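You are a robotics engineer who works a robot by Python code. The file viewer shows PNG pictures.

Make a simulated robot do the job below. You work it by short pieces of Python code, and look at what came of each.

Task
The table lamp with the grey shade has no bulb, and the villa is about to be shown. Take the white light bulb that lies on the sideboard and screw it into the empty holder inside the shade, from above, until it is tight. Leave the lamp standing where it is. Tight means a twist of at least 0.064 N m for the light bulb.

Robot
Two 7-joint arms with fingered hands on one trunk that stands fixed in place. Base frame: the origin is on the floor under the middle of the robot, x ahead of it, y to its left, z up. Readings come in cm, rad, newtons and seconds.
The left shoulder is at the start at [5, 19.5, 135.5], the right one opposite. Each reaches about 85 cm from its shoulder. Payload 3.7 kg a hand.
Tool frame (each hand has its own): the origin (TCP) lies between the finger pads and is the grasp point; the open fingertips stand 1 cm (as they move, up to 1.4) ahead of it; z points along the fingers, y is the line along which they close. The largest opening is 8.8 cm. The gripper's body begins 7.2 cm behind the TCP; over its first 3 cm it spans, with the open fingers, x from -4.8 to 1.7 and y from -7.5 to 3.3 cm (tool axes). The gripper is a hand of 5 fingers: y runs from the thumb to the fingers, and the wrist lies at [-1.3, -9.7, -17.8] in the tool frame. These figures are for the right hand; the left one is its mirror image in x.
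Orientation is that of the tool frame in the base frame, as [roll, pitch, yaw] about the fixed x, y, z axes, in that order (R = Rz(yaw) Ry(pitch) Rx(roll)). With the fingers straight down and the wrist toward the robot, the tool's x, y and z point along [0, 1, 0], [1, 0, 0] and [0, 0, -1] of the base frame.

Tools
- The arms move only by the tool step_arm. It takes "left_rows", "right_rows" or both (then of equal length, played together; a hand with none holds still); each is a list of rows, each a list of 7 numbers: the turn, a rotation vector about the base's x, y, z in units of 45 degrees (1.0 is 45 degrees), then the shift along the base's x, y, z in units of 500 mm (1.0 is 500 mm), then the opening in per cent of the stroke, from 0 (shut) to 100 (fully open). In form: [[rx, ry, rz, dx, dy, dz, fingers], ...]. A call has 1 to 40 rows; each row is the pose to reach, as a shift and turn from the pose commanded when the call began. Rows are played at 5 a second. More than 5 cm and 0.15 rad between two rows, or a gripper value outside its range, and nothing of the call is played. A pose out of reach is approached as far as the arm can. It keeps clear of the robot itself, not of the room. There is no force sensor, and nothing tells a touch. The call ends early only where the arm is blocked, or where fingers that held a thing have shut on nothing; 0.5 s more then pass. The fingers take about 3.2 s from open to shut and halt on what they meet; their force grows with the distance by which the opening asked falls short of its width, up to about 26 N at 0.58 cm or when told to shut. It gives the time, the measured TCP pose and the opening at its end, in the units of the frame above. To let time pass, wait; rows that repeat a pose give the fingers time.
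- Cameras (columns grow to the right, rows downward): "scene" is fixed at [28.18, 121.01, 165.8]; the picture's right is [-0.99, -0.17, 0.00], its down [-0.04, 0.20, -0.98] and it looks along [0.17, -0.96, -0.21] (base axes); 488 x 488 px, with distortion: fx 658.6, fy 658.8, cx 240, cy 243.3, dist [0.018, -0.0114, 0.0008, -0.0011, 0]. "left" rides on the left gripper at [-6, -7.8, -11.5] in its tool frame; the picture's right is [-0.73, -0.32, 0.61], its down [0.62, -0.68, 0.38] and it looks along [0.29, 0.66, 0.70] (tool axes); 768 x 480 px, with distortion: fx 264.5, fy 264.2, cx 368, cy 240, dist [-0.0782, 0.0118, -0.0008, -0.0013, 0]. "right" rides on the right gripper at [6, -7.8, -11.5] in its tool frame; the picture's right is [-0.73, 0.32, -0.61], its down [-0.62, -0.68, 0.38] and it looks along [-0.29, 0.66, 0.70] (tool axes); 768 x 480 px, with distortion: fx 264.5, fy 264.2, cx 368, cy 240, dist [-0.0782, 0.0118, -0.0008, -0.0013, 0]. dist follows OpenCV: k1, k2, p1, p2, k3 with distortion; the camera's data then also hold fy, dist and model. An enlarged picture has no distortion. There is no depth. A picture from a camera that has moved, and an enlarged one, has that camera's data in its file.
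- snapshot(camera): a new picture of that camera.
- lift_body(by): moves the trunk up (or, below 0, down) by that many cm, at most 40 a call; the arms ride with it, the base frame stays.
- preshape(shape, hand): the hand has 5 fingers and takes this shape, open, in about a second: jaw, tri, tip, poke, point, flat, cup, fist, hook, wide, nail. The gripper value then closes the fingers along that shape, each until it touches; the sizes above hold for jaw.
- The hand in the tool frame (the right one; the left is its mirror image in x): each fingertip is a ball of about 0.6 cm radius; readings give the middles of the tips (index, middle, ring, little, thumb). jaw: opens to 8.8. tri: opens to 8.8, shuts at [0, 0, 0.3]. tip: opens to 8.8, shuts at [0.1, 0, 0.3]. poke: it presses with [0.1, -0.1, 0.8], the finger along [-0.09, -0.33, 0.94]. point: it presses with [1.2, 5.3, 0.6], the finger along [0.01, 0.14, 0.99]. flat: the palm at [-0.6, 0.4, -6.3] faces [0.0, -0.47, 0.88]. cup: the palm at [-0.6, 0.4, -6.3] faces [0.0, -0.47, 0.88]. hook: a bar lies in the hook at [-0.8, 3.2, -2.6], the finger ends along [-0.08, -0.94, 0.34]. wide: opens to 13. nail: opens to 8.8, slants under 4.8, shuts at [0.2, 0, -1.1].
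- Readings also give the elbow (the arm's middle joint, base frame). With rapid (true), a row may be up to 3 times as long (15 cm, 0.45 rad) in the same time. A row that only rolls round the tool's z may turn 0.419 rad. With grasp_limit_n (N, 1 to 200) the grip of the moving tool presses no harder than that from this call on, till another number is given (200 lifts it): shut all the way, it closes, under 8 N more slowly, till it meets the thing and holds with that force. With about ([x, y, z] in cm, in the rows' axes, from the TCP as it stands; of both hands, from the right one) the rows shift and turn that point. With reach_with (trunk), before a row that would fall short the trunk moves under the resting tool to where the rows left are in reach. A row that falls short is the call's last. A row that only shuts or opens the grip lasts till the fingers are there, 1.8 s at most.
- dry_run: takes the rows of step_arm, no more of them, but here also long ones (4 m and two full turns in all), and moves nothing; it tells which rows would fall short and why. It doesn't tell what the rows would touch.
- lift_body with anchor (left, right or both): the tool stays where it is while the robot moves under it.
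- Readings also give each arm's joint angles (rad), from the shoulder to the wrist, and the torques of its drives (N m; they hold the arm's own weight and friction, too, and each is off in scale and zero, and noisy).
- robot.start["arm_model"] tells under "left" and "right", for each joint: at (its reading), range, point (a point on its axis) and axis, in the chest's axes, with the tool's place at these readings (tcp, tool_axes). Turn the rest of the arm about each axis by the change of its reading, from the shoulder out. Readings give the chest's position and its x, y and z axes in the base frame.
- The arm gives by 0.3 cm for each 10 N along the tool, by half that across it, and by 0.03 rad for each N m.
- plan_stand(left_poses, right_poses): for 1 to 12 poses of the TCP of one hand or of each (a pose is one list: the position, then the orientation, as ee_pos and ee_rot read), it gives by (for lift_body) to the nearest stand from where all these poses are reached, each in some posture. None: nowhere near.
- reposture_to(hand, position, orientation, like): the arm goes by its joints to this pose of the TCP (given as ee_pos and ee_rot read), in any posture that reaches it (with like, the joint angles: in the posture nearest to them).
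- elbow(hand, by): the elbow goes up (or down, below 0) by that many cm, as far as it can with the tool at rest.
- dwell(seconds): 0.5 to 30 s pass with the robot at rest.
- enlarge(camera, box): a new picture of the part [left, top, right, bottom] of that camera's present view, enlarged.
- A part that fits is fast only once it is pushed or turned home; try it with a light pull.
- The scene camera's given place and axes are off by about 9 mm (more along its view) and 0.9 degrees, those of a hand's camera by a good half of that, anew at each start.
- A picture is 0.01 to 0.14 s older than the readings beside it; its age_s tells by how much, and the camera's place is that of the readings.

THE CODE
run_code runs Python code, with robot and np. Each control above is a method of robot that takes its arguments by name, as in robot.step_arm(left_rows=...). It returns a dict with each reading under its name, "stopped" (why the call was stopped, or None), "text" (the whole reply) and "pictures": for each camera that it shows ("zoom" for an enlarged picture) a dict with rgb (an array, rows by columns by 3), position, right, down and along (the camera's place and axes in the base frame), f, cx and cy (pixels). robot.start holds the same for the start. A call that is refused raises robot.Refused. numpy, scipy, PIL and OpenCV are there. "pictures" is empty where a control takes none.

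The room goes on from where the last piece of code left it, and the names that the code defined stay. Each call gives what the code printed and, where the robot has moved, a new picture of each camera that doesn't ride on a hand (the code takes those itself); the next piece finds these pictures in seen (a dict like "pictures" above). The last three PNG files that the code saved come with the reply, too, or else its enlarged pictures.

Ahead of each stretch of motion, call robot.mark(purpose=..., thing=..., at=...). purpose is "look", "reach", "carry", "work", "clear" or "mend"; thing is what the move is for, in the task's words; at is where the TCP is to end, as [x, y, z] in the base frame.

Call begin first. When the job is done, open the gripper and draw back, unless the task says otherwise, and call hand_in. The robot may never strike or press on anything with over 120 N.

Request:
begin()

```text
The code runs in /workdir/runs/start0.
time_s: 0.0
left_ee_pos: [38.54, 19.51, 160.06]
left_ee_rot: [3.14, 0.0, 1.572]
left_gripper_width: 8.75
left_shape: jaw
left_fingertips: [[-0.5, 4.89, 0.2], [0.86, 5.07, 0.33], [2.3, 5.05, -0.04], [3.56, 4.81, -1.59], [-0.06, -5.01, 0.07]]
left_joint angles: [-0.11, 2.436, 0.97, 1.616, 2.159, -1.548, 0.719]
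left_joint torques: [6.49, 5.66, 3.12, -4.46, -0.27, 0.38, 0.06]
left_elbow: [9.69, 39.66, 161.93]
right_ee_pos: [38.21, -19.88, 159.94]
right_ee_rot: [3.142, -0.003, 1.569]
right_gripper_width: 8.76
right_shape: jaw
right_fingertips: [[0.42, 4.88, 0.14], [-0.92, 5.01, 0.31], [-2.3, 5.03, -0.04], [-3.6, 4.78, -1.64], [-0.07, -5.03, 0.14]]
right_joint angles: [-0.15, 2.409, 1.038, 1.616, 2.121, -1.588, 0.738]
right_joint torques: [9.55, 4.22, 3.21, -4.34, -0.49, 0.24, 0.02]
right_elbow: [10.24, -39.93, 161.39]
trunk travel left (down, up): [-37.0, 4.6]
chest position: [2.96, -0.01, 135.47]
chest axes: [[1.0, 0.0, 0.0016], [0.0, 1.0, 0.0], [-0.0016, 0.0, 1.0]]
at 0 s; pictures: scene
```

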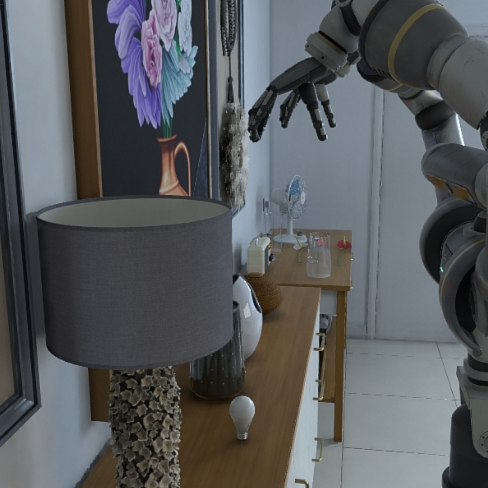

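```python
from PIL import Image
import json
print(robot.start.keys())
print(robot.start["arm_model"])
def save(p,name,scale=1):
    im=Image.fromarray(p['rgb'].astype(np.uint8))
    if scale!=1: im=im.resize((int(im.width*scale),int(im.height*scale)),Image.LANCZOS)
    im.save(name)
L0=robot.snapshot(camera='left')['pictures']['left']
R0=robot.snapshot(camera='right')['pictures']['right']
S0=robot.snapshot(camera='scene')['pictures']['scene']
save(L0,'L0.png',1.5);save(R0,'R0.png',1.5);save(S0,'S0.png',2)
for p in (L0,R0,S0): print({k:v for k,v in p.items() if k!='rgb'})
```

```text
dict_keys(['stopped', 'text', 'time_s', 'left_ee_pos', 'left_ee_rot', 'left_gripper_width', 'left_shape', 'left_fingertips', 'left_joint angles', 'left_joint torques', 'left_elbow', 'right_ee_pos', 'right_ee_rot', 'right_gripper_width', 'right_shape', 'right_fingertips', 'right_joint angles', 'right_joint torques', 'right_elbow', 'trunk travel left (down, up)', 'chest position', 'chest axes', 'pictures', 'arm_model'])
{'left': {'at': [-0.11065, 2.43735, 0.97093, 1.61687, 2.15845, -1.54741, 0.71908], 'range': [[-1.15192, 2.96706], [-0.40143, 2.56563], [-2.56563, 2.56563], [0.03491, 2.51327], [-2.86234, 2.86234], [-2.00713, 2.00713], [-3.00197, 3.00197]], 'point': [[2.0, 12.5, 0.0], [2.0, 19.5, 0.0], [2.84, 25.96, 7.56], [6.66, 39.16, 26.61], [13.05, 34.55, 33.21], [25.91, 20.8, 42.26], [29.21, 20.8, 37.87]], 'axis': [[0.0, -1.0, 0.0], [0.9939, 0.0, -0.1105], [-0.0842, -0.6475, -0.7574], [0.78, 0.4302, -0.4545], [-0.6156, 0.6582, -0.4335], [-0.5262, -0.7527, -0.3956], [-0.6009, 0.0, 0.7993]], 'slides': [False, False, False, False, False, False, False], 'tcp': [35.58, 19.54, 24.47], 'tool_axes': [[-0.0004, 1.0, -0.0003], [1.0, 0.0004, -0.0011], [-0.0011, -0.0003, -1.0]]}, 'right': {'at': [-0.15045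, 2.40925, 1.03917, 1.61705, 2.12023, -1.58808, 0.73758], 'range': [[-1.15192, 2.96706], [-0.40143, 2.56563], [-2.56563, 2.56563], [0.03491, 2.51327], [-2.86234, 2.86234], [-2.00713, 2.00713], [-3.00197, 3.00197]], 'point': [[2.0, -12.5, 0.0], [2.0, -19.5, 0.0], [3.11, -26.18, 7.34], [7.47, -39.83, 25.95], [13.6, -35.14, 32.74], [25.76, -21.12, 42.33], [29.06, -21.12, 37.94]], 'axis': [[0.0, -1.0, 0.0], [-0.9887, 0.0, 0.1498], [0.1114, -0.6686, 0.7353], [-0.8015, 0.377, 0.4642], [0.5818, 0.6712, 0.4593], [0.5366, -0.7412, 0.4034], [0.601, 0.0001, -0.7992]], 'slides': [False, False, False, False, False, False, False], 'tcp': [35.43, -19.85, 24.54], 'tool_axes': [[0.0011, 1.0, 0.001], [1.0, -0.0011, -0.001], [-0.001, 0.001, -1.0]]}}
{'position': array([ 30.8 ,  13.43, 171.45]), 'right': array([-0.3221, -0.7268, -0.6067]), 'down': array([-0.6807,  0.6231, -0.3852]), 'along': array([ 0.658 ,  0.2889, -0.6954]), 'f': 264.5, 'cx': 368.0, 'cy': 240.0, 'fy': 264.2, 'dist': array([-0.0782,  0.0118, -0.0008, -0.0013,  0.    ]), 'model': 'radial', 'age_s': 0.032}
{'position': array([ 30.66, -13.81, 171.66]), 'right': array([ 0.3214, -0.7267,  0.6072]), 'down': array([-0.682 , -0.6225, -0.3839]), 'along': array([ 0.6569, -0.2907, -0.6956]), 'f': 264.5, 'cx': 368.0, 'cy': 240.0, 'fy': 264.2, 'dist': array([-0.0782,  0.0118, -0.0008, -0.0013,  0.    ]), 'model': 'radial', 'age_s': 0.044}
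{'position': array([ 28.18, 121.01, 165.8 ]), 'right': array([-0.9852, -0.1714,  0.    ]), 'down': array([-0.0355,  0.2038, -0.9784]), 'along': array([ 0.1677, -0.9639, -0.2068]), 'f': 658.6, 'cx': 240.0, 'cy': 243.3, 'fy': 658.8, 'dist': array([ 0.018 , -0.0114,  0.0008, -0.0011,  0.    ]), 'model': 'radial', 'age_s': 0.039}
at 0 s; pictures: L0.png, R0.png, S0.png
```

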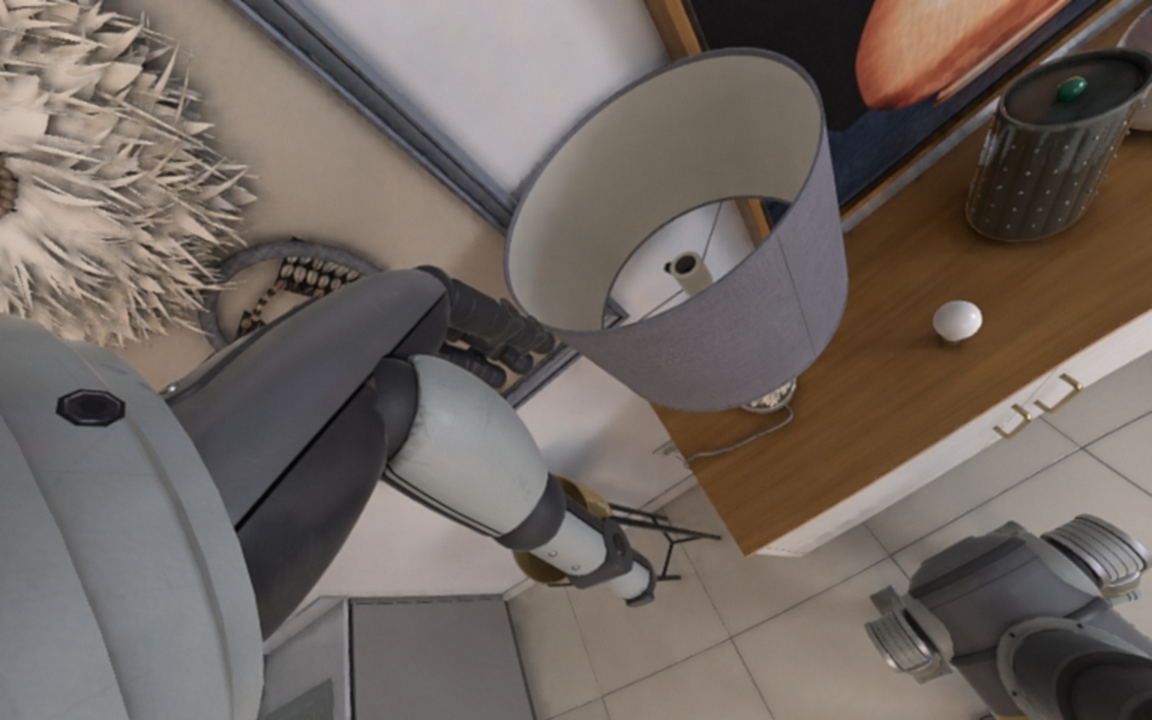

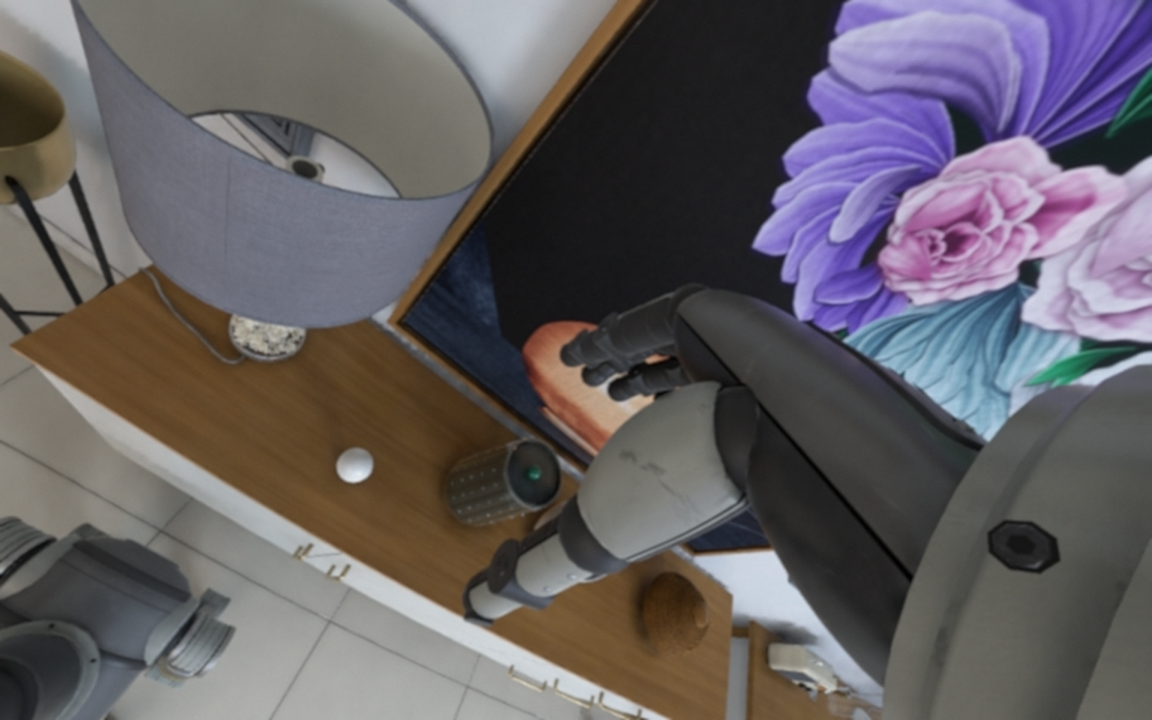

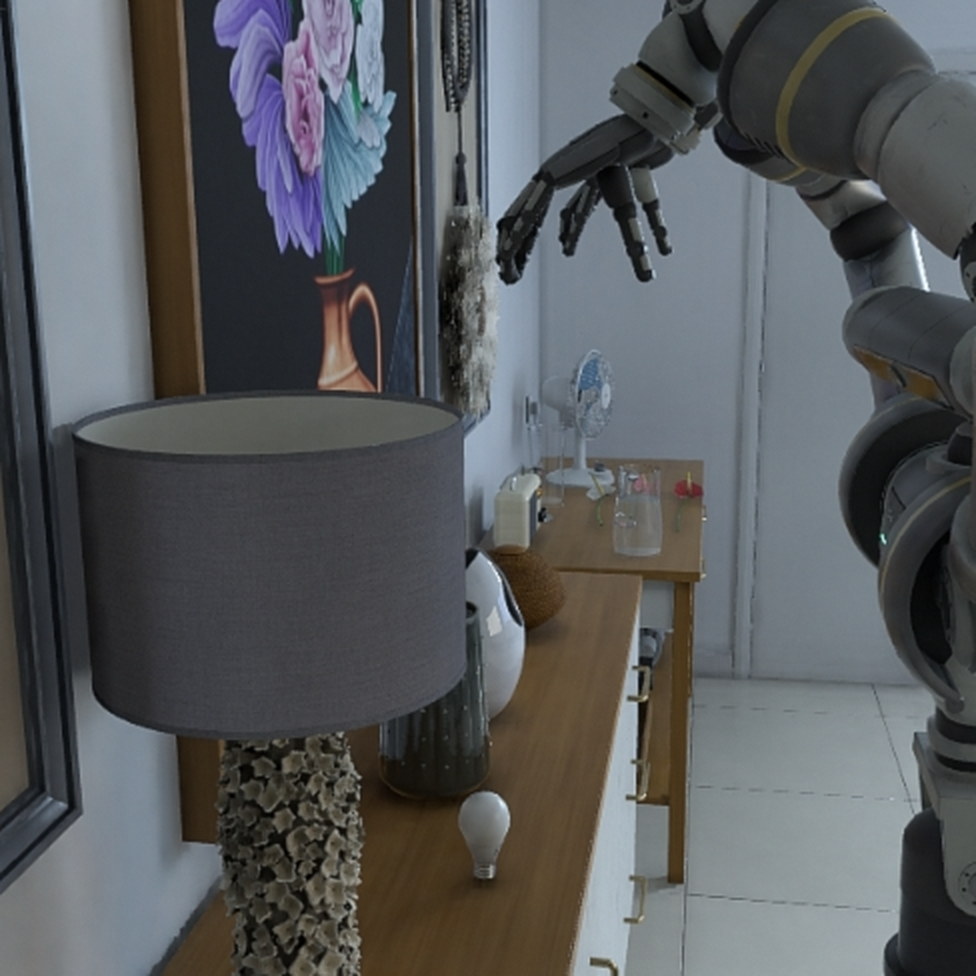

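```python
def enl(cam,box,name=None):
    p=robot.enlarge(camera=cam,box=box)['pictures']['zoom']
    if name: save(p,name)
    return p
Sb=enl('scene',[202,378,282,458],'Sb.png')
Lb=enl('left',[598,173,678,253],'Lb.png')
Rb=enl('right',[196,270,276,350],'Rb.png')
for p in (Sb,Lb,Rb): print(p['rgb'].shape,{k:v for k,v in p.items() if k!='rgb'})
```

```text
(488, 488, 3) {'position': array([ 28.18, 121.01, 165.8 ]), 'right': array([-0.9852, -0.1714,  0.    ]), 'down': array([-0.0355,  0.2038, -0.9784]), 'along': array([ 0.1677, -0.9639, -0.2068]), 'f': 4023.8, 'cx': 231.4, 'cy': -821.0, 'age_s': 0.039}
(480, 768, 3) {'position': array([ 30.8 ,  13.43, 171.45]), 'right': array([-0.3221, -0.7268, -0.6067]), 'down': array([-0.6807,  0.6231, -0.3852]), 'along': array([ 0.658 ,  0.2889, -0.6954]), 'f': 1418.2, 'cx': -1205.1, 'cy': 400.0, 'age_s': 0.032}
(480, 768, 3) {'position': array([ 30.66, -13.81, 171.66]), 'right': array([ 0.3214, -0.7267,  0.6072]), 'down': array([-0.682 , -0.6225, -0.3839]), 'along': array([ 0.6569, -0.2907, -0.6956]), 'f': 1492.4, 'cx': 1153.0, 'cy': -171.5, 'age_s': 0.044}
at 0 s; pictures: Sb.png, Lb.png, Rb.png
```

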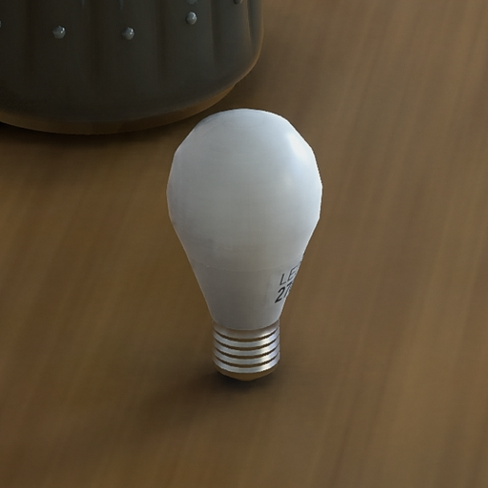

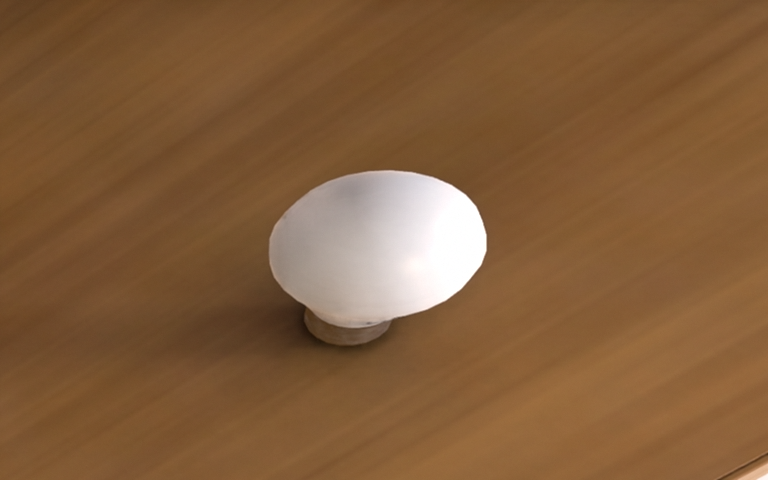

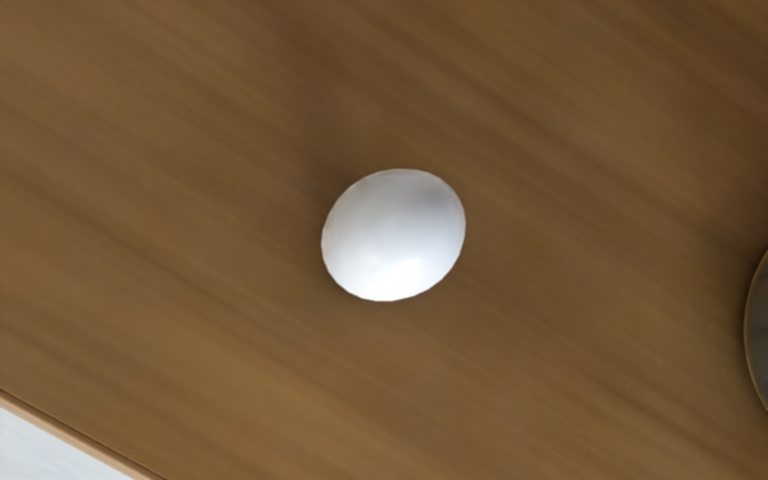

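```python
import cv2
from scipy.spatial.transform import Rotation as Rot
from scipy.optimize import least_squares
def ray(p,u,v):
    if 'dist' in p:
        K=np.array([[p['f'],0,p['cx']],[0,p['fy'],p['cy']],[0,0,1]])
        x,y=cv2.undistortPointsIter(np.array([[[u,v]]],float),K,np.array(p['dist']),None,None,(3,100,1e-9))[0,0]
    else:
        x=(u-p['cx'])/p['f'];y=(v-p['cy'])/p['f']
    d=x*p['right']+y*p['down']+p['along']
    return np.array(p['position'],float),d/np.linalg.norm(d)
def proj(p,X):
    X=np.atleast_2d(X)-p['position']
    c=np.stack([X@p['right'],X@p['down'],X@p['along']],1)
    if 'dist' in p:
        K=np.array([[p['f'],0,p['cx']],[0,p['fy'],p['cy']],[0,0,1]])
        return cv2.projectPoints(c,np.zeros(3),np.zeros(3),K,np.array(p['dist']))[0][:,0]
    return np.stack([c[:,0]/c[:,2]*p['f']+p['cx'],c[:,1]/c[:,2]*p['f']+p['cy']],1)
def tri(rays):
    A=np.zeros((3,3));b=np.zeros(3)
    for o,d in rays:
        M=np.eye(3)-np.outer(d,d);A+=M;b+=M@o
    X=np.linalg.solve(A,b)
    return X,[round(float(np.linalg.norm(np.cross(X-o,d))),2) for o,d in rays]
rs=[ray(Sb,244.5,188),ray(Lb,378,245),ray(Rb,393,235)]
print(tri(rs),tri(rs[1:]),tri(rs[:2]))
X,_=tri(rs);print('diam',154/4023.8*((X-Sb['position'])@Sb['along']))
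Lh=enl('left',[420,140,500,220],'Lh.png')
Rh=enl('right',[165,73,245,153],'Rh.png')
Ss=enl('scene',[20,170,250,400],'Ss.png')
```

```text
(array([ 51.93747489, -20.0082177 ,  95.95047256]), [0.27, 0.06, 0.29]) (array([ 51.7272942 , -19.94573095,  96.20991223]), [0.15, 0.15]) (array([ 52.09651358, -20.10233463,  95.91514299]), [0.13, 0.13])
diam 5.9075740621852235
at 0 s; pictures: Lh.png, Rh.png, Ss.png
```

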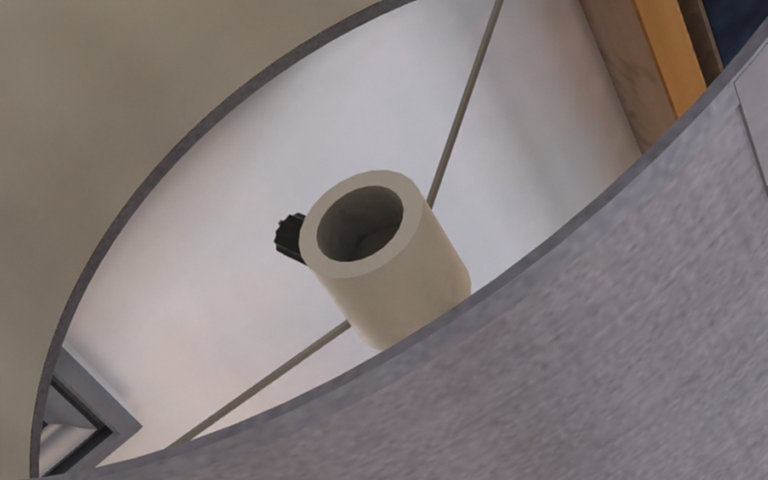

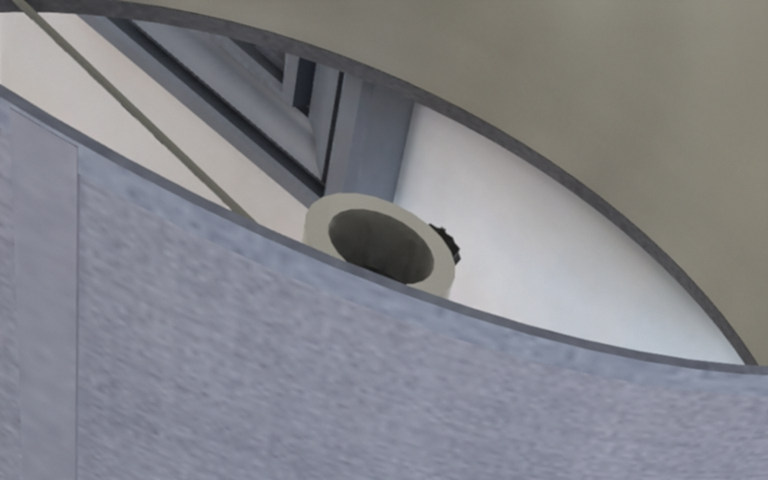

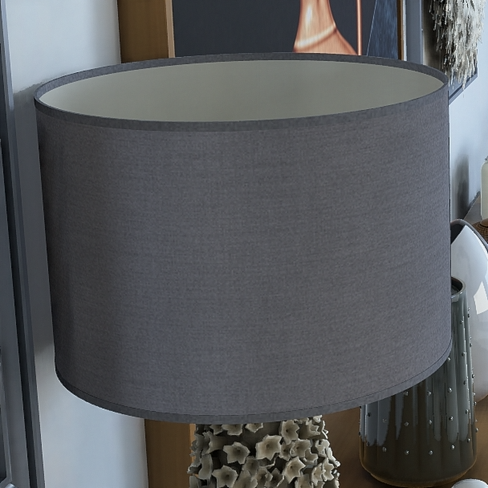

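```python
H,e=tri([ray(Lh,360,223.5),ray(Rh,381,246.5)]);print(H,e)
def onz(p,u,v,z):
    o,d=ray(p,u,v);return o+d*(z-o[2])/d[2]
for uv in [(317,238),(403,207),(377,185),(343,262),(299,240),(422,205),(381,170),(340,277)]:
    print(uv,np.linalg.norm(onz(Lh,*uv,H[2])-onz(Lh,360,223.5,H[2])))
# shade rim
Lp=np.array([(503,260),(520,200),(575,125),(650,72),(740,47),(800,65),(826,130),(800,195),(740,265),(680,305),(600,332),(540,322)])/1.5
Rp=np.array([(75,5),(130,75),(190,122),(260,162),(330,188),(400,200),(465,190),(494,140),(470,70),(420,12)])/1.5
Sp=np.array([(34,97),(70,74),(150,59),(250,53),(350,55),(420,64),(448,80),(420,98),(350,113),(250,121),(150,121),(70,112)])
def res(x):
    r=[]
    for p,P in ((L0,Lp),(R0,Rp),(Ss,Sp)):
        t=np.linspace(0,2*np.pi,3000)
        C=np.stack([x[0]+x[3]*np.cos(t),x[1]+x[3]*np.sin(t),x[2]+0*t],1)
        q=proj(p,C)
        for uv in P: r.append(np.min(np.linalg.norm(q-uv,axis=1))/p['f']*np.linalg.norm(x[:3]-p['position']))
    return np.array(r)
s=least_squares(res,[H[0],H[1],H[2]+15,15],diff_step=1e-3);print(s.x,np.round(s.fun,2))
B=X.copy()
# bulb heights from scene zoom
for uv in [(246,109),(244.5,188),(246,328),(246,372),(246,381)]:
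    o,d=ray(Sb,*uv);t=np.linalg.norm(B[:2]-o[:2])/np.linalg.norm(d[:2]);print(uv,o+t*d)
# table corner
print(tri([ray(L0,746/1.5,555/1.5),ray(R0,11/1.5,346/1.5)]))
print('jar knob',tri([ray(L0,1072/1.5,89/1.5),ray(R0,534/1.5,474/1.5)]))
```

```text
[ 65.46957416   8.03550646 132.15898361] [0.03, 0.03]
(317, 238) 1.4079370684796868
(403, 207) 1.3689069005775125
(377, 185) 1.4206270865572788
(343, 262) 1.4102700996274653
(299, 240) 2.0122524375534176
(422, 205) 1.9456006961968015
(381, 170) 1.9767033362763313
(340, 277) 1.9507245652963945
[ 66.0963954    8.19343822 147.04445919  17.08677655] [0.41 0.41 0.24 0.26 0.2  0.09 0.35 0.05 0.01 0.13 0.2  0.62 0.07 0.28
 0.14 0.13 0.05 0.08 0.2  0.55 0.06 0.23 0.96 0.39 0.45 0.42 0.39 0.33
 0.24 0.48 0.21 0.07 0.08 0.22]
(246, 109) [ 52.14097087 -19.9737835   99.26934696]
(244.5, 188) [ 52.19515146 -19.9645645   96.01271057]
(246, 328) [ 52.13386895 -19.97499033  90.1710668 ]
(246, 372) [ 52.13242104 -19.97523633  88.31615029]
(246, 381) [ 52.13212399 -19.97528679  87.93560765]
(array([40.52420755, 29.74358573, 88.94674049]), [0.2, 0.2])
jar knob (array([ 62.34868335, -44.89956417, 112.48186351]), [0.14, 0.14])
at 0 s; pictures: none, as the robot has not moved
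```

```python
Rdown=np.array([[0,1,0],[1,0,0],[0,0,-1.]]).T
def Ryaw(deg): return Rot.from_euler('z',deg,degrees=True).as_matrix()@Rdown
def Rof(e): return Rot.from_euler('xyz',e).as_matrix()
cmd={h:[np.array(robot.start[h+'_ee_pos'],float),Rof(robot.start[h+'_ee_rot'])] for h in('left','right')}
def mkrows(h,poses):
    p0,R0_=cmd[h]
    return [[*(Rot.from_matrix(R@R0_.T).as_rotvec()/(np.pi/4)).tolist(),*((np.array(p)-p0)/50).tolist(),float(g)] for p,R,g in poses]
for h in ('left','right'):
  for sgn in (1,-1):
    poses=[([50,8,158],Ryaw(0),70),([65.5,8,141.5],Ryaw(0),70),([65.5,8,139],Ryaw(0),70)]+[([65.5,8,139],Ryaw(sgn*a),70) for a in range(10,121,10)]
    r=robot.dry_run(**{h+'_rows':mkrows(h,poses)})
    print(h,sgn,r['text'],'\n')
poses=[([37,3,140],Ryaw(-15),100),([44,-16,116],Ryaw(-30),100),([52,-20,106],Ryaw(-30),100),([52,-20,96],Ryaw(-30),100)]
r=robot.dry_run(left_rows=mkrows('left',poses));print(r)
```

```text
left 1 left hand would fall short: row 1, 2, 3, 4, 5, 6, 7, 8, 9, 10, 11, 12, 13, 14, 15 (row 1: joint 2 at its end (1 is at the shoulder); short by 6.3 cm and 0.0 rad; no clear posture reaches the last pose from here; with reach_with the robot looks for a place from which the rows are in reach)
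left fingertips at the last pose, as now bent (base frame): [[63.4, 12.5, 138.7], [62.2, 11.9, 138.6], [61.0, 11.2, 138.9], [59.9, 10.4, 140.5], [67.9, 3.7, 138.8]] 

left -1 left hand would fall short: row 1, 2, 3, 4, 5, 6, 7, 8, 9, 10, 11, 12, 13, 14, 15 (row 1: joint 2 at its end (1 is at the shoulder); short by 6.3 cm and 0.0 rad; no clear posture reaches the last pose from here; with reach_with the robot looks for a place from which the rows are in reach)
left fingertips at the last pose, as now bent (base frame): [[62.6, 4.0, 138.7], [63.7, 3.2, 138.6], [64.9, 2.5, 138.9], [66.2, 2.1, 140.5], [68.0, 12.4, 138.8]] 

right 1 right hand would fall short: row 1, 2, 3, 4, 5, 6, 7, 8, 9, 10, 11, 12, 13, 14, 15 (row 1: joint 2 at its end (1 is at the shoulder); short by 20.6 cm and 0.0 rad; no clear posture reaches the last pose from here; with reach_with the robot looks for a place from which the rows are in reach)
right fingertips at the last pose, as now bent (base frame): [[62.7, 12.0, 138.9], [63.9, 12.8, 138.8], [65.1, 13.5, 139.1], [66.3, 14.0, 140.7], [68.1, 3.7, 139.0]] 

right -1 right hand would fall short: row 1, 2, 3, 4, 5, 6, 7, 8, 9, 10, 11, 12, 13, 14, 15 (row 1: joint 2 at its end (1 is at the shoulder); short by 20.6 cm and 0.0 rad; no clear posture reaches the last pose from here; with reach_with the robot looks for a place from which the rows are in reach)
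right fingertips at the last pose, as now bent (base frame): [[63.6, 3.5, 138.9], [62.4, 4.1, 138.8], [61.1, 4.8, 139.1], [60.1, 5.7, 140.7], [68.1, 12.4, 139.0]] 

{'stopped': None, 'text': 'left hand would fall short: row 2, 3, 4 (row 2: joint 2 at its end (1 is at the shoulder); short by 26.7 cm and 0.227 rad; another posture of the arm reaches the last pose; with reach_with the robot looks for a place from which the rows are in reach)\nleft fingertips at the last pose, as now bent (base frame): [[55.9, -22.9, 95.7], [56.7, -21.7, 95.6], [57.4, -20.5, 95.9], [57.9, -19.3, 97.5], [47.6, -17.5, 95.8]]', 'left hand would fall short': 'row 2, 3, 4 (row 2: joint 2 at its end (1 is at the shoulder); short by 26.7 cm and 0.227 rad; another posture of the arm reaches the last pose; with reach_with the robot looks for a place from which the rows are in reach)', 'left fingertips at the last pose, as now bent (base frame)': [[55.9, -22.9, 95.7], [56.7, -21.7, 95.6], [57.4, -20.5, 95.9], [57.9, -19.3, 97.5], [47.6, -17.5, 95.8]], 'pictures': {}}
at 0 s; pictures: scene
```

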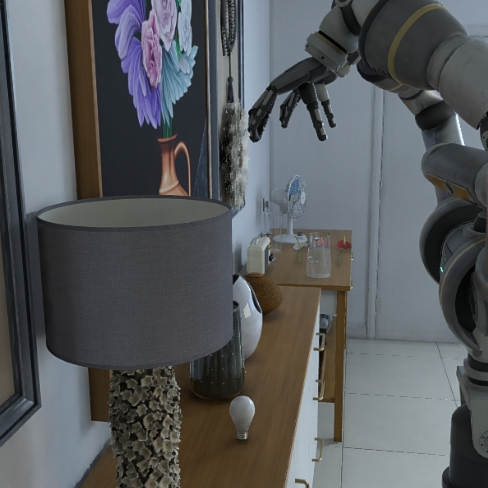

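```python
AM=robot.start['arm_model']
chest=[np.array(robot.start['chest position']),np.array(robot.start['chest axes']).T]
def rod(a,t):
    K=np.array([[0,-a[2],a[1]],[a[2],0,-a[0]],[-a[1],a[0],0]]);return np.eye(3)+np.sin(t)*K+(1-np.cos(t))*K@K
for h in AM:
    AM[h]['ax']=np.array(AM[h]['axis']);AM[h]['ax']/=np.linalg.norm(AM[h]['ax'],axis=1)[:,None]
def fk(h,q,dz=0):
    m=AM[h];R=np.eye(3);t=np.zeros(3);pts=[];axs=[]
    for i in range(7):
        a=m['ax'][i];p=np.array(m['point'][i])
        pts.append(R@p+t);axs.append(R@a)
        Ri=rod(a,q[i]-m['at'][i]);t=t+R@(p-Ri@p);R=R@Ri
    c,C=chest;c=c+[0,0,dz]
    return c+C@(R@m['tcp']+t),C@R@np.array(m['tool_axes']).T,c+np.array(pts)@C.T,np.array(axs)@C.T
def ik(h,p,R,q0,dz=0,w=0.02):
    rg=np.array(AM[h]['range']);lo=rg[:,0]+.03;hi=rg[:,1]-.03
    q0=np.clip(q0,lo+1e-3,hi-1e-3)
    def f(q):
        P,Q,_,_=fk(h,q,dz);return np.r_[P-p,20*Rot.from_matrix(Q@R.T).as_rotvec(),w*(q-q0)]
    def J(q):
        P,Q,pts,ax=fk(h,q,dz);return np.vstack([np.cross(ax,P-pts).T,20*ax.T,w*np.eye(7)])
    s=least_squares(f,q0,jac=J,bounds=(lo,hi),max_nfev=100);return s.x,np.linalg.norm(s.fun[:6])
np.set_printoptions(precision=2,suppress=True,linewidth=160)
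print(fk('left',robot.start['left_joint angles'])[:3])
rng=np.random.default_rng(0)
for h in('left','right'):
  for yaw in (-100,-90,-75,-60,-30,0,30,45,60,75,90):
    sols=[]
    for q0 in ([1.8,0.2,-1.3,0.8,0,1,0],[1.8,0.2,-1.3,0.8,1.5,-1,0],[1.5,0,0,0.8,0,-1,0]):
        q,e=ik(h,np.array([65.5,8,139]),Ryaw(yaw),np.array(q0));sols.append((round(e,2),q))
    print(h,yaw,*sols)
```

```text
(array([ 38.49,  19.6 , 160.01]), array([[-0.,  1.,  0.],
       [ 1.,  0., -0.],
       [-0.,  0., -1.]]), array([[  4.96,  12.49, 135.47],
       [  4.96,  19.49, 135.47],
       [  5.78,  25.96, 143.03],
       [  9.56,  39.19, 162.07],
       [ 15.94,  34.6 , 168.69],
       [ 28.8 ,  20.88, 177.79],
       [ 32.11,  20.88, 173.4 ]]))
left -100 (np.float64(1.97), array([ 1.93,  0.06, -1.9 ,  0.19, -0.53,  1.77,  1.7 ])) (np.float64(1.97), array([ 1.89,  0.06, -1.51,  0.19,  2.23, -1.79, -1.41])) (np.float64(1.97), array([ 1.86,  0.05, -1.09,  0.19,  1.81, -1.83, -1.39]))
left -90 (np.float64(0.81), array([ 1.93,  0.06, -1.9 ,  0.19, -0.56,  1.71,  1.85])) (np.float64(0.81), array([ 1.89,  0.06, -1.46,  0.19,  2.15, -1.74, -1.26])) (np.float64(0.81), array([ 1.85,  0.05, -0.95,  0.19,  1.65, -1.79, -1.25]))
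left -75 (np.float64(0.0), array([ 2.08,  0.2 , -2.21,  0.59, -0.32,  1.39,  2.1 ])) (np.float64(0.0), array([ 1.8 ,  0.23, -1.14,  0.59,  1.8 , -1.61, -0.83])) (np.float64(0.0), array([ 1.63,  0.01, -0.14,  0.59,  0.81, -1.9 , -0.91]))
left -60 (np.float64(0.0), array([ 2.2 ,  0.27, -2.32,  0.86, -0.35,  1.12,  2.38])) (np.float64(0.0), array([ 1.79,  0.35, -1.21,  0.86,  1.75, -1.46, -0.47])) (np.float64(0.0), array([ 1.52,  0.02, -0.14,  0.86,  0.73, -1.89, -0.62]))
left -30 (np.float64(0.0), array([ 1.89,  0.44, -1.44,  1.14,  1.6 , -1.29,  0.21])) (np.float64(0.0), array([ 1.85,  0.44, -1.38,  1.14,  1.55, -1.33,  0.21])) (np.float64(0.0), array([ 1.42,  0.02, -0.22,  1.14,  0.51, -1.88, -0.11]))
left 0 (np.float64(0.0), array([ 1.9 ,  0.39, -1.46,  1.21,  1.31, -1.46,  0.82])) (np.float64(0.0), array([ 1.92,  0.39, -1.49,  1.21,  1.32, -1.45,  0.82])) (np.float64(0.0), array([ 1.41, -0.02, -0.31,  1.21,  0.21, -1.94,  0.32]))
left 30 (np.float64(0.0), array([ 2.26,  0.16, -2.18,  1.09, -1.38,  1.34, -1.84])) (np.float64(0.0), array([ 1.96,  0.26, -1.57,  1.09,  1.23, -1.68,  1.28])) (np.float64(0.0), array([ 1.42, -0.31, -0.  ,  1.09, -0.55, -1.98,  0.46]))
left 45 (np.float64(0.0), array([ 2.22,  0.08, -2.18,  0.96, -1.39,  1.51, -1.66])) (np.float64(0.0), array([ 1.97,  0.16, -1.6 ,  0.96,  1.22, -1.8 ,  1.45])) (np.float64(0.09), array([ 1.47, -0.37,  0.08,  0.96, -0.77, -1.98,  0.65]))
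left 60 (np.float64(0.0), array([ 2.18, -0.04, -2.26,  0.76, -1.31,  1.65, -1.54])) (np.float64(0.0), array([ 1.96,  0.04, -1.63,  0.76,  1.21, -1.9 ,  1.59])) (np.float64(0.88), array([ 1.62, -0.37,  0.14,  0.64, -0.84, -1.98,  0.95]))
left 75 (np.float64(0.0), array([ 2.06, -0.22, -2.43,  0.35, -1.18,  1.82, -1.54])) (np.float64(0.0), array([ 1.94, -0.16, -1.66,  0.35,  1.16, -1.97,  1.6 ])) (np.float64(0.11), array([ 1.79, -0.37,  0.32,  0.28, -0.98, -1.98,  1.3 ]))
left 90 (np.float64(1.58), array([ 1.98, -0.26, -2.21,  0.19, -1.44,  1.98, -1.39])) (np.float64(1.59), array([ 1.99, -0.27, -2.38,  0.19,  1.88, -1.96,  1.75])) (np.float64(1.62), array([ 1.9 , -0.37,  1.1 ,  0.11, -1.7 , -1.98,  1.59]))
right -100 (np.float64(7.7), array([ 2.  , -0.37, -1.9 ,  0.33, -1.52,  1.98, -0.92])) (np.float64(7.7), array([ 2.  , -0.37, -1.9 ,  0.33,  1.62, -1.98,  2.22])) (np.float64(7.7), array([ 2.  , -0.37, -1.9 ,  0.33,  1.62, -1.98,  2.22]))
right -90 (np.float64(6.58), array([ 1.96, -0.37, -1.68,  0.33, -1.81,  1.98, -1.09])) (np.float64(6.58), array([ 1.96, -0.37, -1.68,  0.33,  1.33, -1.98,  2.05])) (np.float64(6.58), array([ 1.96, -0.37, -1.68,  0.33,  1.33, -1.98,  2.05]))
right -75 (np.float64(4.85), array([ 1.94, -0.37, -1.57,  0.35, -1.98,  1.92, -1.32])) (np.float64(4.85), array([ 1.94, -0.37, -1.57,  0.35,  1.16, -1.92,  1.82])) (np.float64(4.85), array([ 1.94, -0.37, -1.57,  0.35,  1.16, -1.92,  1.82]))
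right -60 (np.float64(3.07), array([ 1.95, -0.37, -1.57,  0.35, -1.99,  1.83, -1.55])) (np.float64(3.07), array([ 1.95, -0.37, -1.57,  0.35,  1.14, -1.83,  1.59])) (np.float64(3.07), array([ 1.95, -0.37, -1.57,  0.35,  1.14, -1.83,  1.59]))
right -30 (np.float64(0.0), array([ 2.11, -0.37, -2.3 ,  0.4 , -1.14,  1.48, -1.98])) (np.float64(0.0), array([ 1.97, -0.32, -1.59,  0.4 ,  1.24, -1.63,  1.17])) (np.float64(0.0), array([ 1.81, -0.37, -0.84,  0.4 ,  0.43, -1.75,  1.06]))
right 0 (np.float64(0.0), array([ 1.82, -0.07, -1.23,  0.82,  1.04, -1.56,  0.83])) (np.float64(0.0), array([ 1.94, -0.05, -1.52,  0.82,  1.32, -1.44,  0.88])) (np.float64(0.0), array([ 1.57, -0.3 , -0.43,  0.82,  0.18, -1.77,  0.53]))
right 30 (np.float64(0.0), array([ 1.9 ,  0.04, -1.43,  0.84,  1.52, -1.28,  0.33])) (np.float64(0.0), array([ 1.88,  0.04, -1.41,  0.84,  1.49, -1.29,  0.32])) (np.float64(0.0), array([ 1.55, -0.23, -0.39,  0.84,  0.47, -1.68,  0.07]))
right 45 (np.float64(0.0), array([ 1.89,  0.03, -1.44,  0.74,  1.71, -1.25, -0.03])) (np.float64(0.0), array([ 1.85,  0.02, -1.32,  0.74,  1.6 , -1.3 , -0.02])) (np.float64(0.0), array([ 1.57, -0.31, -0.11,  0.74,  0.37, -1.69, -0.28]))
right 60 (np.float64(0.0), array([ 2.08, -0.1 , -2.2 ,  0.52, -0.41,  1.17,  2.56])) (np.float64(0.0), array([ 1.84, -0.06, -1.22,  0.52,  1.68, -1.38, -0.42])) (np.float64(0.0), array([ 1.67, -0.31,  0.03,  0.52,  0.42, -1.66, -0.58]))
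right 75 (np.float64(0.81), array([ 1.96, -0.2 , -2.06,  0.19, -0.44,  1.42,  2.25])) (np.float64(0.81), array([ 1.89, -0.19, -1.3 ,  0.19,  1.92, -1.47, -0.85])) (np.float64(0.81), array([ 1.84, -0.22, -0.71,  0.19,  1.32, -1.53, -0.84]))
right 90 (np.float64(2.45), array([ 1.94, -0.18, -2.  ,  0.19, -0.42,  1.49,  2.01])) (np.float64(2.46), array([ 1.88, -0.18, -1.26,  0.19,  1.96, -1.54, -1.08])) (np.float64(2.46), array([ 1.84, -0.2 , -0.73,  0.19,  1.42, -1.6 , -1.07]))
at 0 s; pictures: none, as the robot has not moved
```

```python
SH=np.array([65.9,8.1])
def dshade(P):
    P=np.atleast_2d(P);r=np.linalg.norm(P[:,:2]-SH,axis=1)-17.2
    dz=np.maximum(np.maximum(P[:,2]-147.2,124-P[:,2]),0)
    return np.hypot(r,dz)
def handpts(h):
    P=np.array([[0,0,1],[2,6.2,.9],[-4.8,6.2,0],[0,-5.7,.9],[-4.8,3.3,-8],[2,3.3,-8],[-4.8,-7.5,-9],[2,-7.5,-9],[8,-9,-11]])
    if h=='left':P[:,0]*=-1
    return P
def clear(h,q):
    P,R,pts,_=fk(h,q)
    hp=P+handpts(h)@R.T
    fa=np.linspace(pts[3],pts[5],8)
    return dshade(hp).min(),dshade(fa).min()-6
for h,tgt,yaw,q0 in [('left',[50,-18,110],-30,[1.3,0,-1.4,1.1,1.5,-0.8,0.5]),('left',[52,-20,96],-30,[1.3,0,-1.4,1.1,1.5,-0.8,0.5]),('left',[50,-18,110],0,[1.3,0,-1.4,1.1,1.5,-0.8,0.5]),('left',[52,-20,96],0,[1.3,0,-1.4,1.1,1.5,-0.8,0.5]),('left',[38,-10,122],-30,[1.3,0,-1.4,1.1,1.5,-0.8,0.5]),('right',[52,-20,110],0,[1.0,0.5,-1.0,1.5,1.5,-0.8,0.5])]:
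    q,e=ik(h,np.array(tgt),Ryaw(yaw),np.array(q0));print(h,tgt,yaw,q,round(e,2))
    qs=np.array(robot.start[h+'_joint angles']);a=fk(h,qs)[0];b=np.array(tgt)
    for s_ in np.linspace(0,1,11):
        qq=qs+(q-qs)*s_;P,R,pts,_=fk(h,qq)
        u=(b-a)/np.linalg.norm(b-a)
        print('   ',P,'elb',pts[3],'off %.1f'%np.linalg.norm(np.cross(P-a,u)),'clear %.1f %.1f'%clear(h,qq))
```

```text
left [50, -18, 110] -30 [ 1.39  0.06 -1.6   1.58  0.82 -1.21  1.12] 0.0
    [ 38.49  19.6  160.01] elb [  9.56  39.19 162.07] off 0.0 clear 13.4 31.7
    [ 40.11  33.26 158.13] elb [  6.34  45.28 156.67] off 12.4 clear 17.7 33.8
    [ 41.19  43.96 151.41] elb [  4.95  49.77 149.59] off 25.0 clear 24.1 35.1
    [ 43.34  49.46 141.35] elb [  5.84  52.29 141.75] off 35.5 clear 28.6 34.7
    [ 47.1   48.69 130.4 ] elb [  9.03  52.63 134.22] off 41.7 clear 26.1 31.5
    [ 51.78  41.97 121.  ] elb [ 14.12  50.74 128.  ] off 42.5 clear 18.7 24.2
    [ 55.92  30.75 114.61] elb [ 20.34  46.79 123.87] off 38.1 clear 7.3 12.6
    [ 58.07  17.17 111.38] elb [ 26.71  41.1  122.21] off 29.8 clear 1.9 -0.8
    [ 57.49   3.44 110.39] elb [ 32.25  34.13 122.95] off 19.5 clear 1.9 -5.9
    [ 54.44  -8.64 110.31] elb [ 36.13  26.4  125.63] off 9.1 clear 5.1 -3.9
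    [ 50. -18. 110.] elb [ 37.82  18.43 129.53] off 0.0 clear 10.6 3.1
left [52, -20, 96] -30 [ 1.14 -0.07 -1.68  1.21  0.62 -0.96  1.06] 0.0
    [ 38.49  19.6  160.01] elb [  9.56  39.19 162.07] off 0.0 clear 13.4 31.7
    [ 41.49  34.66 157.95] elb [  6.9   45.55 156.29] off 14.5 clear 18.1 33.5
    [ 43.25  47.14 149.94] elb [  5.8   50.12 148.79] off 29.3 clear 26.4 35.2
    [ 45.35  54.02 137.43] elb [  6.67  52.49 140.42] off 41.7 clear 30.5 35.9
    [ 48.54  53.79 123.27] elb [  9.54  52.42 132.2 ] off 49.0 clear 29.1 34.1
    [ 52.43  46.74 110.46] elb [ 14.07  49.93 125.13] off 49.9 clear 21.6 26.7
    [ 55.91  34.64 101.05] elb [ 19.59  45.22 119.98] off 44.9 clear 11.3 14.9
    [57.84 19.95 95.67] elb [ 25.24  38.73 117.17] off 35.4 clear 13.2 5.5
    [57.68  5.   93.77] elb [ 30.13  31.   116.75] off 23.7 clear 15.2 4.9
    [55.55 -8.56 94.24] elb [ 33.5   22.66 118.39] off 11.5 clear 18.8 4.1
    [ 52. -20.  96.] elb [ 34.85  14.31 121.46] off 0.0 clear 21.4 6.0
left [50, -18, 110] 0 [ 1.44 -0.08 -1.66  1.49  0.8  -1.51  1.63] 0.0
    [ 38.49  19.6  160.01] elb [  9.56  39.19 162.07] off 0.0 clear 13.4 31.7
    [ 39.79  34.02 157.88] elb [  6.28  45.58 156.31] off 13.1 clear 18.4 34.1
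    [ 40.6   44.99 150.4 ] elb [  5.02  50.15 148.74] off 26.3 clear 25.7 35.7
    [ 42.68  50.09 139.42] elb [  6.26  52.5  140.44] off 37.0 clear 29.6 35.1
    [ 46.49  48.38 127.84] elb [  9.97  52.4  132.63] off 42.8 clear 25.9 31.5
    [ 51.1   40.55 118.3 ] elb [ 15.62  49.84 126.45] off 42.7 clear 17.3 22.9
    [ 54.92  28.52 112.17] elb [ 22.25  45.06 122.69] off 37.3 clear 4.5 9.8
    [ 56.63  14.79 109.37] elb [ 28.73  38.48 121.67] off 28.4 clear 5.0 -4.6
    [ 55.86   1.63 108.82] elb [ 33.94  30.67 123.17] off 18.1 clear 2.2 -4.3
    [ 53.27  -9.46 109.28] elb [ 37.04  22.25 126.55] off 8.3 clear 7.0 -1.5
    [ 50. -18. 110.] elb [ 37.57  13.85 130.87] off 0.0 clear 9.6 4.5
left [52, -20, 96] 0 [ 1.18 -0.21 -1.77  1.1   0.6  -1.25  1.59] 0.0
    [ 38.49  19.6  160.01] elb [  9.56  39.19 162.07] off 0.0 clear 13.4 31.7
    [ 41.24  35.55 157.6 ] elb [  6.84  45.86 155.91] off 15.3 clear 18.8 33.8
    [ 42.69  48.35 148.54] elb [  5.86  50.5  147.87] off 30.9 clear 28.3 35.8
    [ 44.59  54.69 134.75] elb [  7.04  52.65 138.99] off 43.5 clear 31.6 36.6
    [ 47.6   53.17 119.65] elb [ 10.37  52.07 130.43] off 50.2 clear 28.8 34.1
    [ 51.12  44.64 106.56] elb [ 15.38  48.82 123.33] off 49.9 clear 21.1 25.1
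    [53.94 31.54 97.48] elb [ 21.24  43.21 118.49] off 43.6 clear 12.8 12.9
    [55.23 16.82 92.7 ] elb [ 26.94  35.79 116.3 ] off 33.6 clear 18.3 6.2
    [54.96  2.81 91.46] elb [ 31.47  27.24 116.67] off 22.2 clear 17.7 5.3
    [53.74 -9.42 92.76] elb [ 34.05  18.31 119.09] off 10.9 clear 21.3 4.7
    [ 52. -20.  96.] elb [ 34.26   9.67 122.76] off 0.0 clear 21.7 7.4
left [38, -10, 122] -30 [ 1.61  0.28 -1.46  2.19  1.04 -1.53  1.38] 0.0
    [ 38.49  19.6  160.01] elb [  9.56  39.19 162.07] off 0.0 clear 13.4 31.7
    [ 38.43  31.14 157.71] elb [  5.82  44.79 157.28] off 10.5 clear 16.9 33.4
    [ 38.35  39.42 152.01] elb [  3.99  49.1  150.92] off 20.6 clear 21.4 34.0
    [ 39.53  43.09 144.31] elb [  4.52  51.83 143.87] off 28.2 clear 23.9 32.7
    [ 42.18  41.7  136.59] elb [  7.44  52.77 137.16] off 32.0 clear 21.2 28.7
    [ 45.52  35.75 130.52] elb [ 12.38  51.85 131.76] off 31.7 clear 13.9 22.1
    [ 48.14  26.5  126.87] elb [ 18.62  49.16 128.42] off 27.6 clear 3.7 13.4
    [ 48.78  15.63 125.32] elb [ 25.18  44.87 127.51] off 21.0 clear 1.5 5.0
    [ 46.89   4.96 124.8 ] elb [ 31.08  39.28 128.97] off 13.4 clear 2.4 1.6
    [ 42.87  -3.95 123.99] elb [ 35.46  32.78 132.38] off 6.0 clear 1.5 6.0
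    [ 38. -10. 122.] elb [ 37.74  25.74 137.01] off 0.0 clear 9.4 8.4
right [52, -20, 110] 0 [ 0.95  0.96 -1.06  2.06  0.72 -1.35  1.01] 0.0
    [ 38.36 -19.89 160.08] elb [ 10.38 -39.85 161.43] off 0.0 clear 20.3 37.0
    [ 39.99 -29.65 157.87] elb [  7.86 -43.7  158.34] off 9.8 clear 26.7 38.9
    [ 40.69 -38.22 153.64] elb [  6.04 -47.01 154.42] off 18.3 clear 33.7 40.6
    [ 41.14 -44.7  147.62] elb [  5.1  -49.66 149.88] off 24.8 clear 36.4 41.8
    [ 41.89 -48.51 140.41] elb [  5.17 -51.54 144.99] off 28.6 clear 37.0 41.9
    [ 43.24 -49.41 132.83] elb [  6.27 -52.58 140.06] off 29.6 clear 36.7 40.7
    [ 45.2  -47.46 125.65] elb [  8.36 -52.75 135.39] off 27.6 clear 34.2 38.0
    [ 47.51 -42.99 119.52] elb [ 11.32 -52.05 131.29] off 23.1 clear 29.6 33.4
    [ 49.74 -36.5  114.85] elb [ 14.95 -50.51 127.98] off 16.5 clear 23.7 27.2
    [ 51.39 -28.61 111.73] elb [ 18.99 -48.2  125.63] off 8.6 clear 17.7 20.5
    [ 52. -20. 110.] elb [ 23.16 -45.23 124.35] off 0.0 clear 12.5 14.5
at 0 s; pictures: none, as the robot has not moved
```

```python
h='left';qs=np.array(robot.start['left_joint angles']);a=fk(h,qs)[0]
out=[]
for x in (28,32,36):
 for y in (-8,0,8,16,24):
  for z in (110,118,126,134):
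   for yaw in (-40,-20,0):
    for q0 in ([1.2,0.5,-1.2,2,1,-1.3,1],[0.6,0.9,-1.0,2,1,-1.3,1],[0.2,1.2,-0.4,2,1,-1.3,1]):
        b=np.array([x,y,z]);q,e=ik(h,b,Ryaw(yaw),np.array(q0))
        if e>0.05: continue
        u=(b-a)/np.linalg.norm(b-a);off=0;cl=99;ln=0;Pp=a
        for s_ in np.linspace(0,1,11):
            qq=qs+(q-qs)*s_;P,R,pts,_=fk(h,qq);ln+=np.linalg.norm(P-Pp);Pp=P
            off=max(off,np.linalg.norm(np.cross(P-a,u)));cl=min(cl,*clear(h,qq))
        out.append((round(ln+np.linalg.norm(b-[52,-20,105]),1),round(off,1),round(cl,1),x,y,z,yaw,q))
good=[o for o in out if o[1]<17 and o[2]>9]
good.sort(key=lambda o:o[0])
for o in good[:25]:print(*o)
print(len(out),len(good))
```

```text
95.7 12.3 13.2 32 24 134 -40 [ 0.84  1.28 -0.03  2.41  1.85 -1.65  0.36]
96.0 12.6 13.2 32 24 134 -40 [ 1.08  1.49 -0.37  2.41  1.92 -1.43  0.29]
97.1 13.0 9.8 36 24 126 -40 [ 0.46  1.31 -0.01  2.42  1.61 -1.43  0.24]
98.9 15.1 9.8 36 24 134 -40 [ 1.07  1.29 -0.36  2.3   1.78 -1.57  0.3 ]
99.4 15.3 9.8 36 24 134 -40 [ 0.95  1.15 -0.18  2.3   1.73 -1.72  0.33]
99.8 14.9 9.8 36 24 126 -40 [ 0.94  1.54 -0.61  2.42  1.68 -1.18  0.22]
100.3 15.1 13.2 32 24 134 -40 [ 1.51  1.53 -0.83  2.41  1.93 -1.39  0.28]
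100.4 15.9 10.3 36 24 134 -20 [ 1.19  1.28 -0.46  2.39  1.62 -1.67  0.69]
100.6 15.8 10.3 36 24 134 -20 [ 1.05  1.16 -0.26  2.39  1.58 -1.81  0.7 ]
101.4 16.6 9.8 36 24 134 -40 [ 1.42  1.41 -0.78  2.3   1.84 -1.43  0.26]
101.5 13.5 10.5 36 24 118 -40 [ 0.03  1.25  0.13  2.46  1.39 -1.29  0.16]
111.2 16.8 10.6 36 24 110 -40 [-0.15  1.03  0.1   2.43  1.15 -1.27  0.01]
198 12
at 0 s; pictures: none, as the robot has not moved
```

```python
tail=[([50,-18,106],Ryaw(-5),100),([52,-20,96],Ryaw(0),100),([52,-20,103],Ryaw(0),100),([38,-8,118],Ryaw(-10),100),([36,10,145],Ryaw(0),100),([43,10,158],Ryaw(10),100),([54,9,157],Ryaw(15),100),([65.5,8,143],Ryaw(45),100),([65.5,8,139.5],Ryaw(60),100),([65.5,8,139],Ryaw(0),100),([65.5,8,139],Ryaw(-70),100)]
for x,y,z,yaw in [(33,24,134,-40),(33,28,134,-40),(36,30,132,-30),(33,32,134,-40),(30,26,134,-45),(36,24,126,-40),(36,28,120,-30),(36,35,125,-20)]:
    poses=[([x,y,z],Ryaw(yaw),100),([37,16,118],Ryaw(-30),100),([42,-3,110],Ryaw(-15),100)]+tail
    try:
        r=robot.dry_run(left_rows=mkrows('left',poses));print((x,y,z,yaw),r['text'].split('\n')[0])
    except robot.Refused as e: print(e)
```

```text
(33, 24, 134, -40) left hand would fall short: row 2, 3, 4, 5, 6, 7, 8, 9, 10, 11, 12, 13, 14 (row 2: joint 4 at its end (1 is at the shoulder); short by 10.1 cm and 0.105 rad; another posture of the arm reaches the last pose; with reach_with the robot looks for a place from which the rows are in reach)
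(33, 28, 134, -40) left hand would fall short: row 2, 3, 4, 5, 6, 7, 8, 9, 10, 11, 12, 13, 14 (row 2: joint 4 at its end (1 is at the shoulder); short by 9.2 cm and 0.087 rad; another posture of the arm reaches the last pose; with reach_with the robot looks for a place from which the rows are in reach)
(36, 30, 132, -30) left hand would fall short: row 2, 3, 4, 5, 6, 7, 8, 9, 10, 11, 12, 13, 14 (row 2: joint 4 at its end (1 is at the shoulder); short by 7.0 cm and 0.0 rad; another posture of the arm reaches the last pose; with reach_with the robot looks for a place from which the rows are in reach)
(33, 32, 134, -40) left hand would fall short: row 2, 3, 4, 5, 6, 7, 8, 9, 10, 11, 12, 13, 14 (row 2: joint 4 at its end (1 is at the shoulder); short by 8.0 cm and 0.07 rad; another posture of the arm reaches the last pose; with reach_with the robot looks for a place from which the rows are in reach)
(30, 26, 134, -45) left hand would fall short: row 2, 3, 4, 5, 6, 7, 8, 9, 10, 11, 12, 13, 14 (row 2: joint 4 at its end (1 is at the shoulder); short by 13.1 cm and 0.175 rad; another posture of the arm reaches the last pose; with reach_with the robot looks for a place from which the rows are in reach)
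(36, 24, 126, -40) left hand would fall short: row 2, 3, 4, 5, 6, 7, 8, 9, 10, 11, 12, 13, 14 (row 2: joint 4 at its end (1 is at the shoulder); short by 5.4 cm and 0.07 rad; another posture of the arm reaches the last pose; with reach_with the robot looks for a place from which the rows are in reach)
(36, 28, 120, -30) left hand would fall short: row 2, 3, 4, 5, 6, 7, 8, 9, 10, 11, 12, 13, 14 (row 2: joint 4 at its end (1 is at the shoulder); short by 7.1 cm and 0.0 rad; another posture of the arm reaches the last pose; with reach_with the robot looks for a place from which the rows are in reach)
(36, 35, 125, -20) left hand would fall short: row 2, 3, 4, 5, 6, 7, 8, 9, 10, 11, 12, 13, 14 (row 2: joint 4 at its end (1 is at the shoulder); short by 8.2 cm and 0.07 rad; another posture of the arm reaches the last pose; with reach_with the robot looks for a place from which the rows are in reach)
at 0 s; pictures: scene
```

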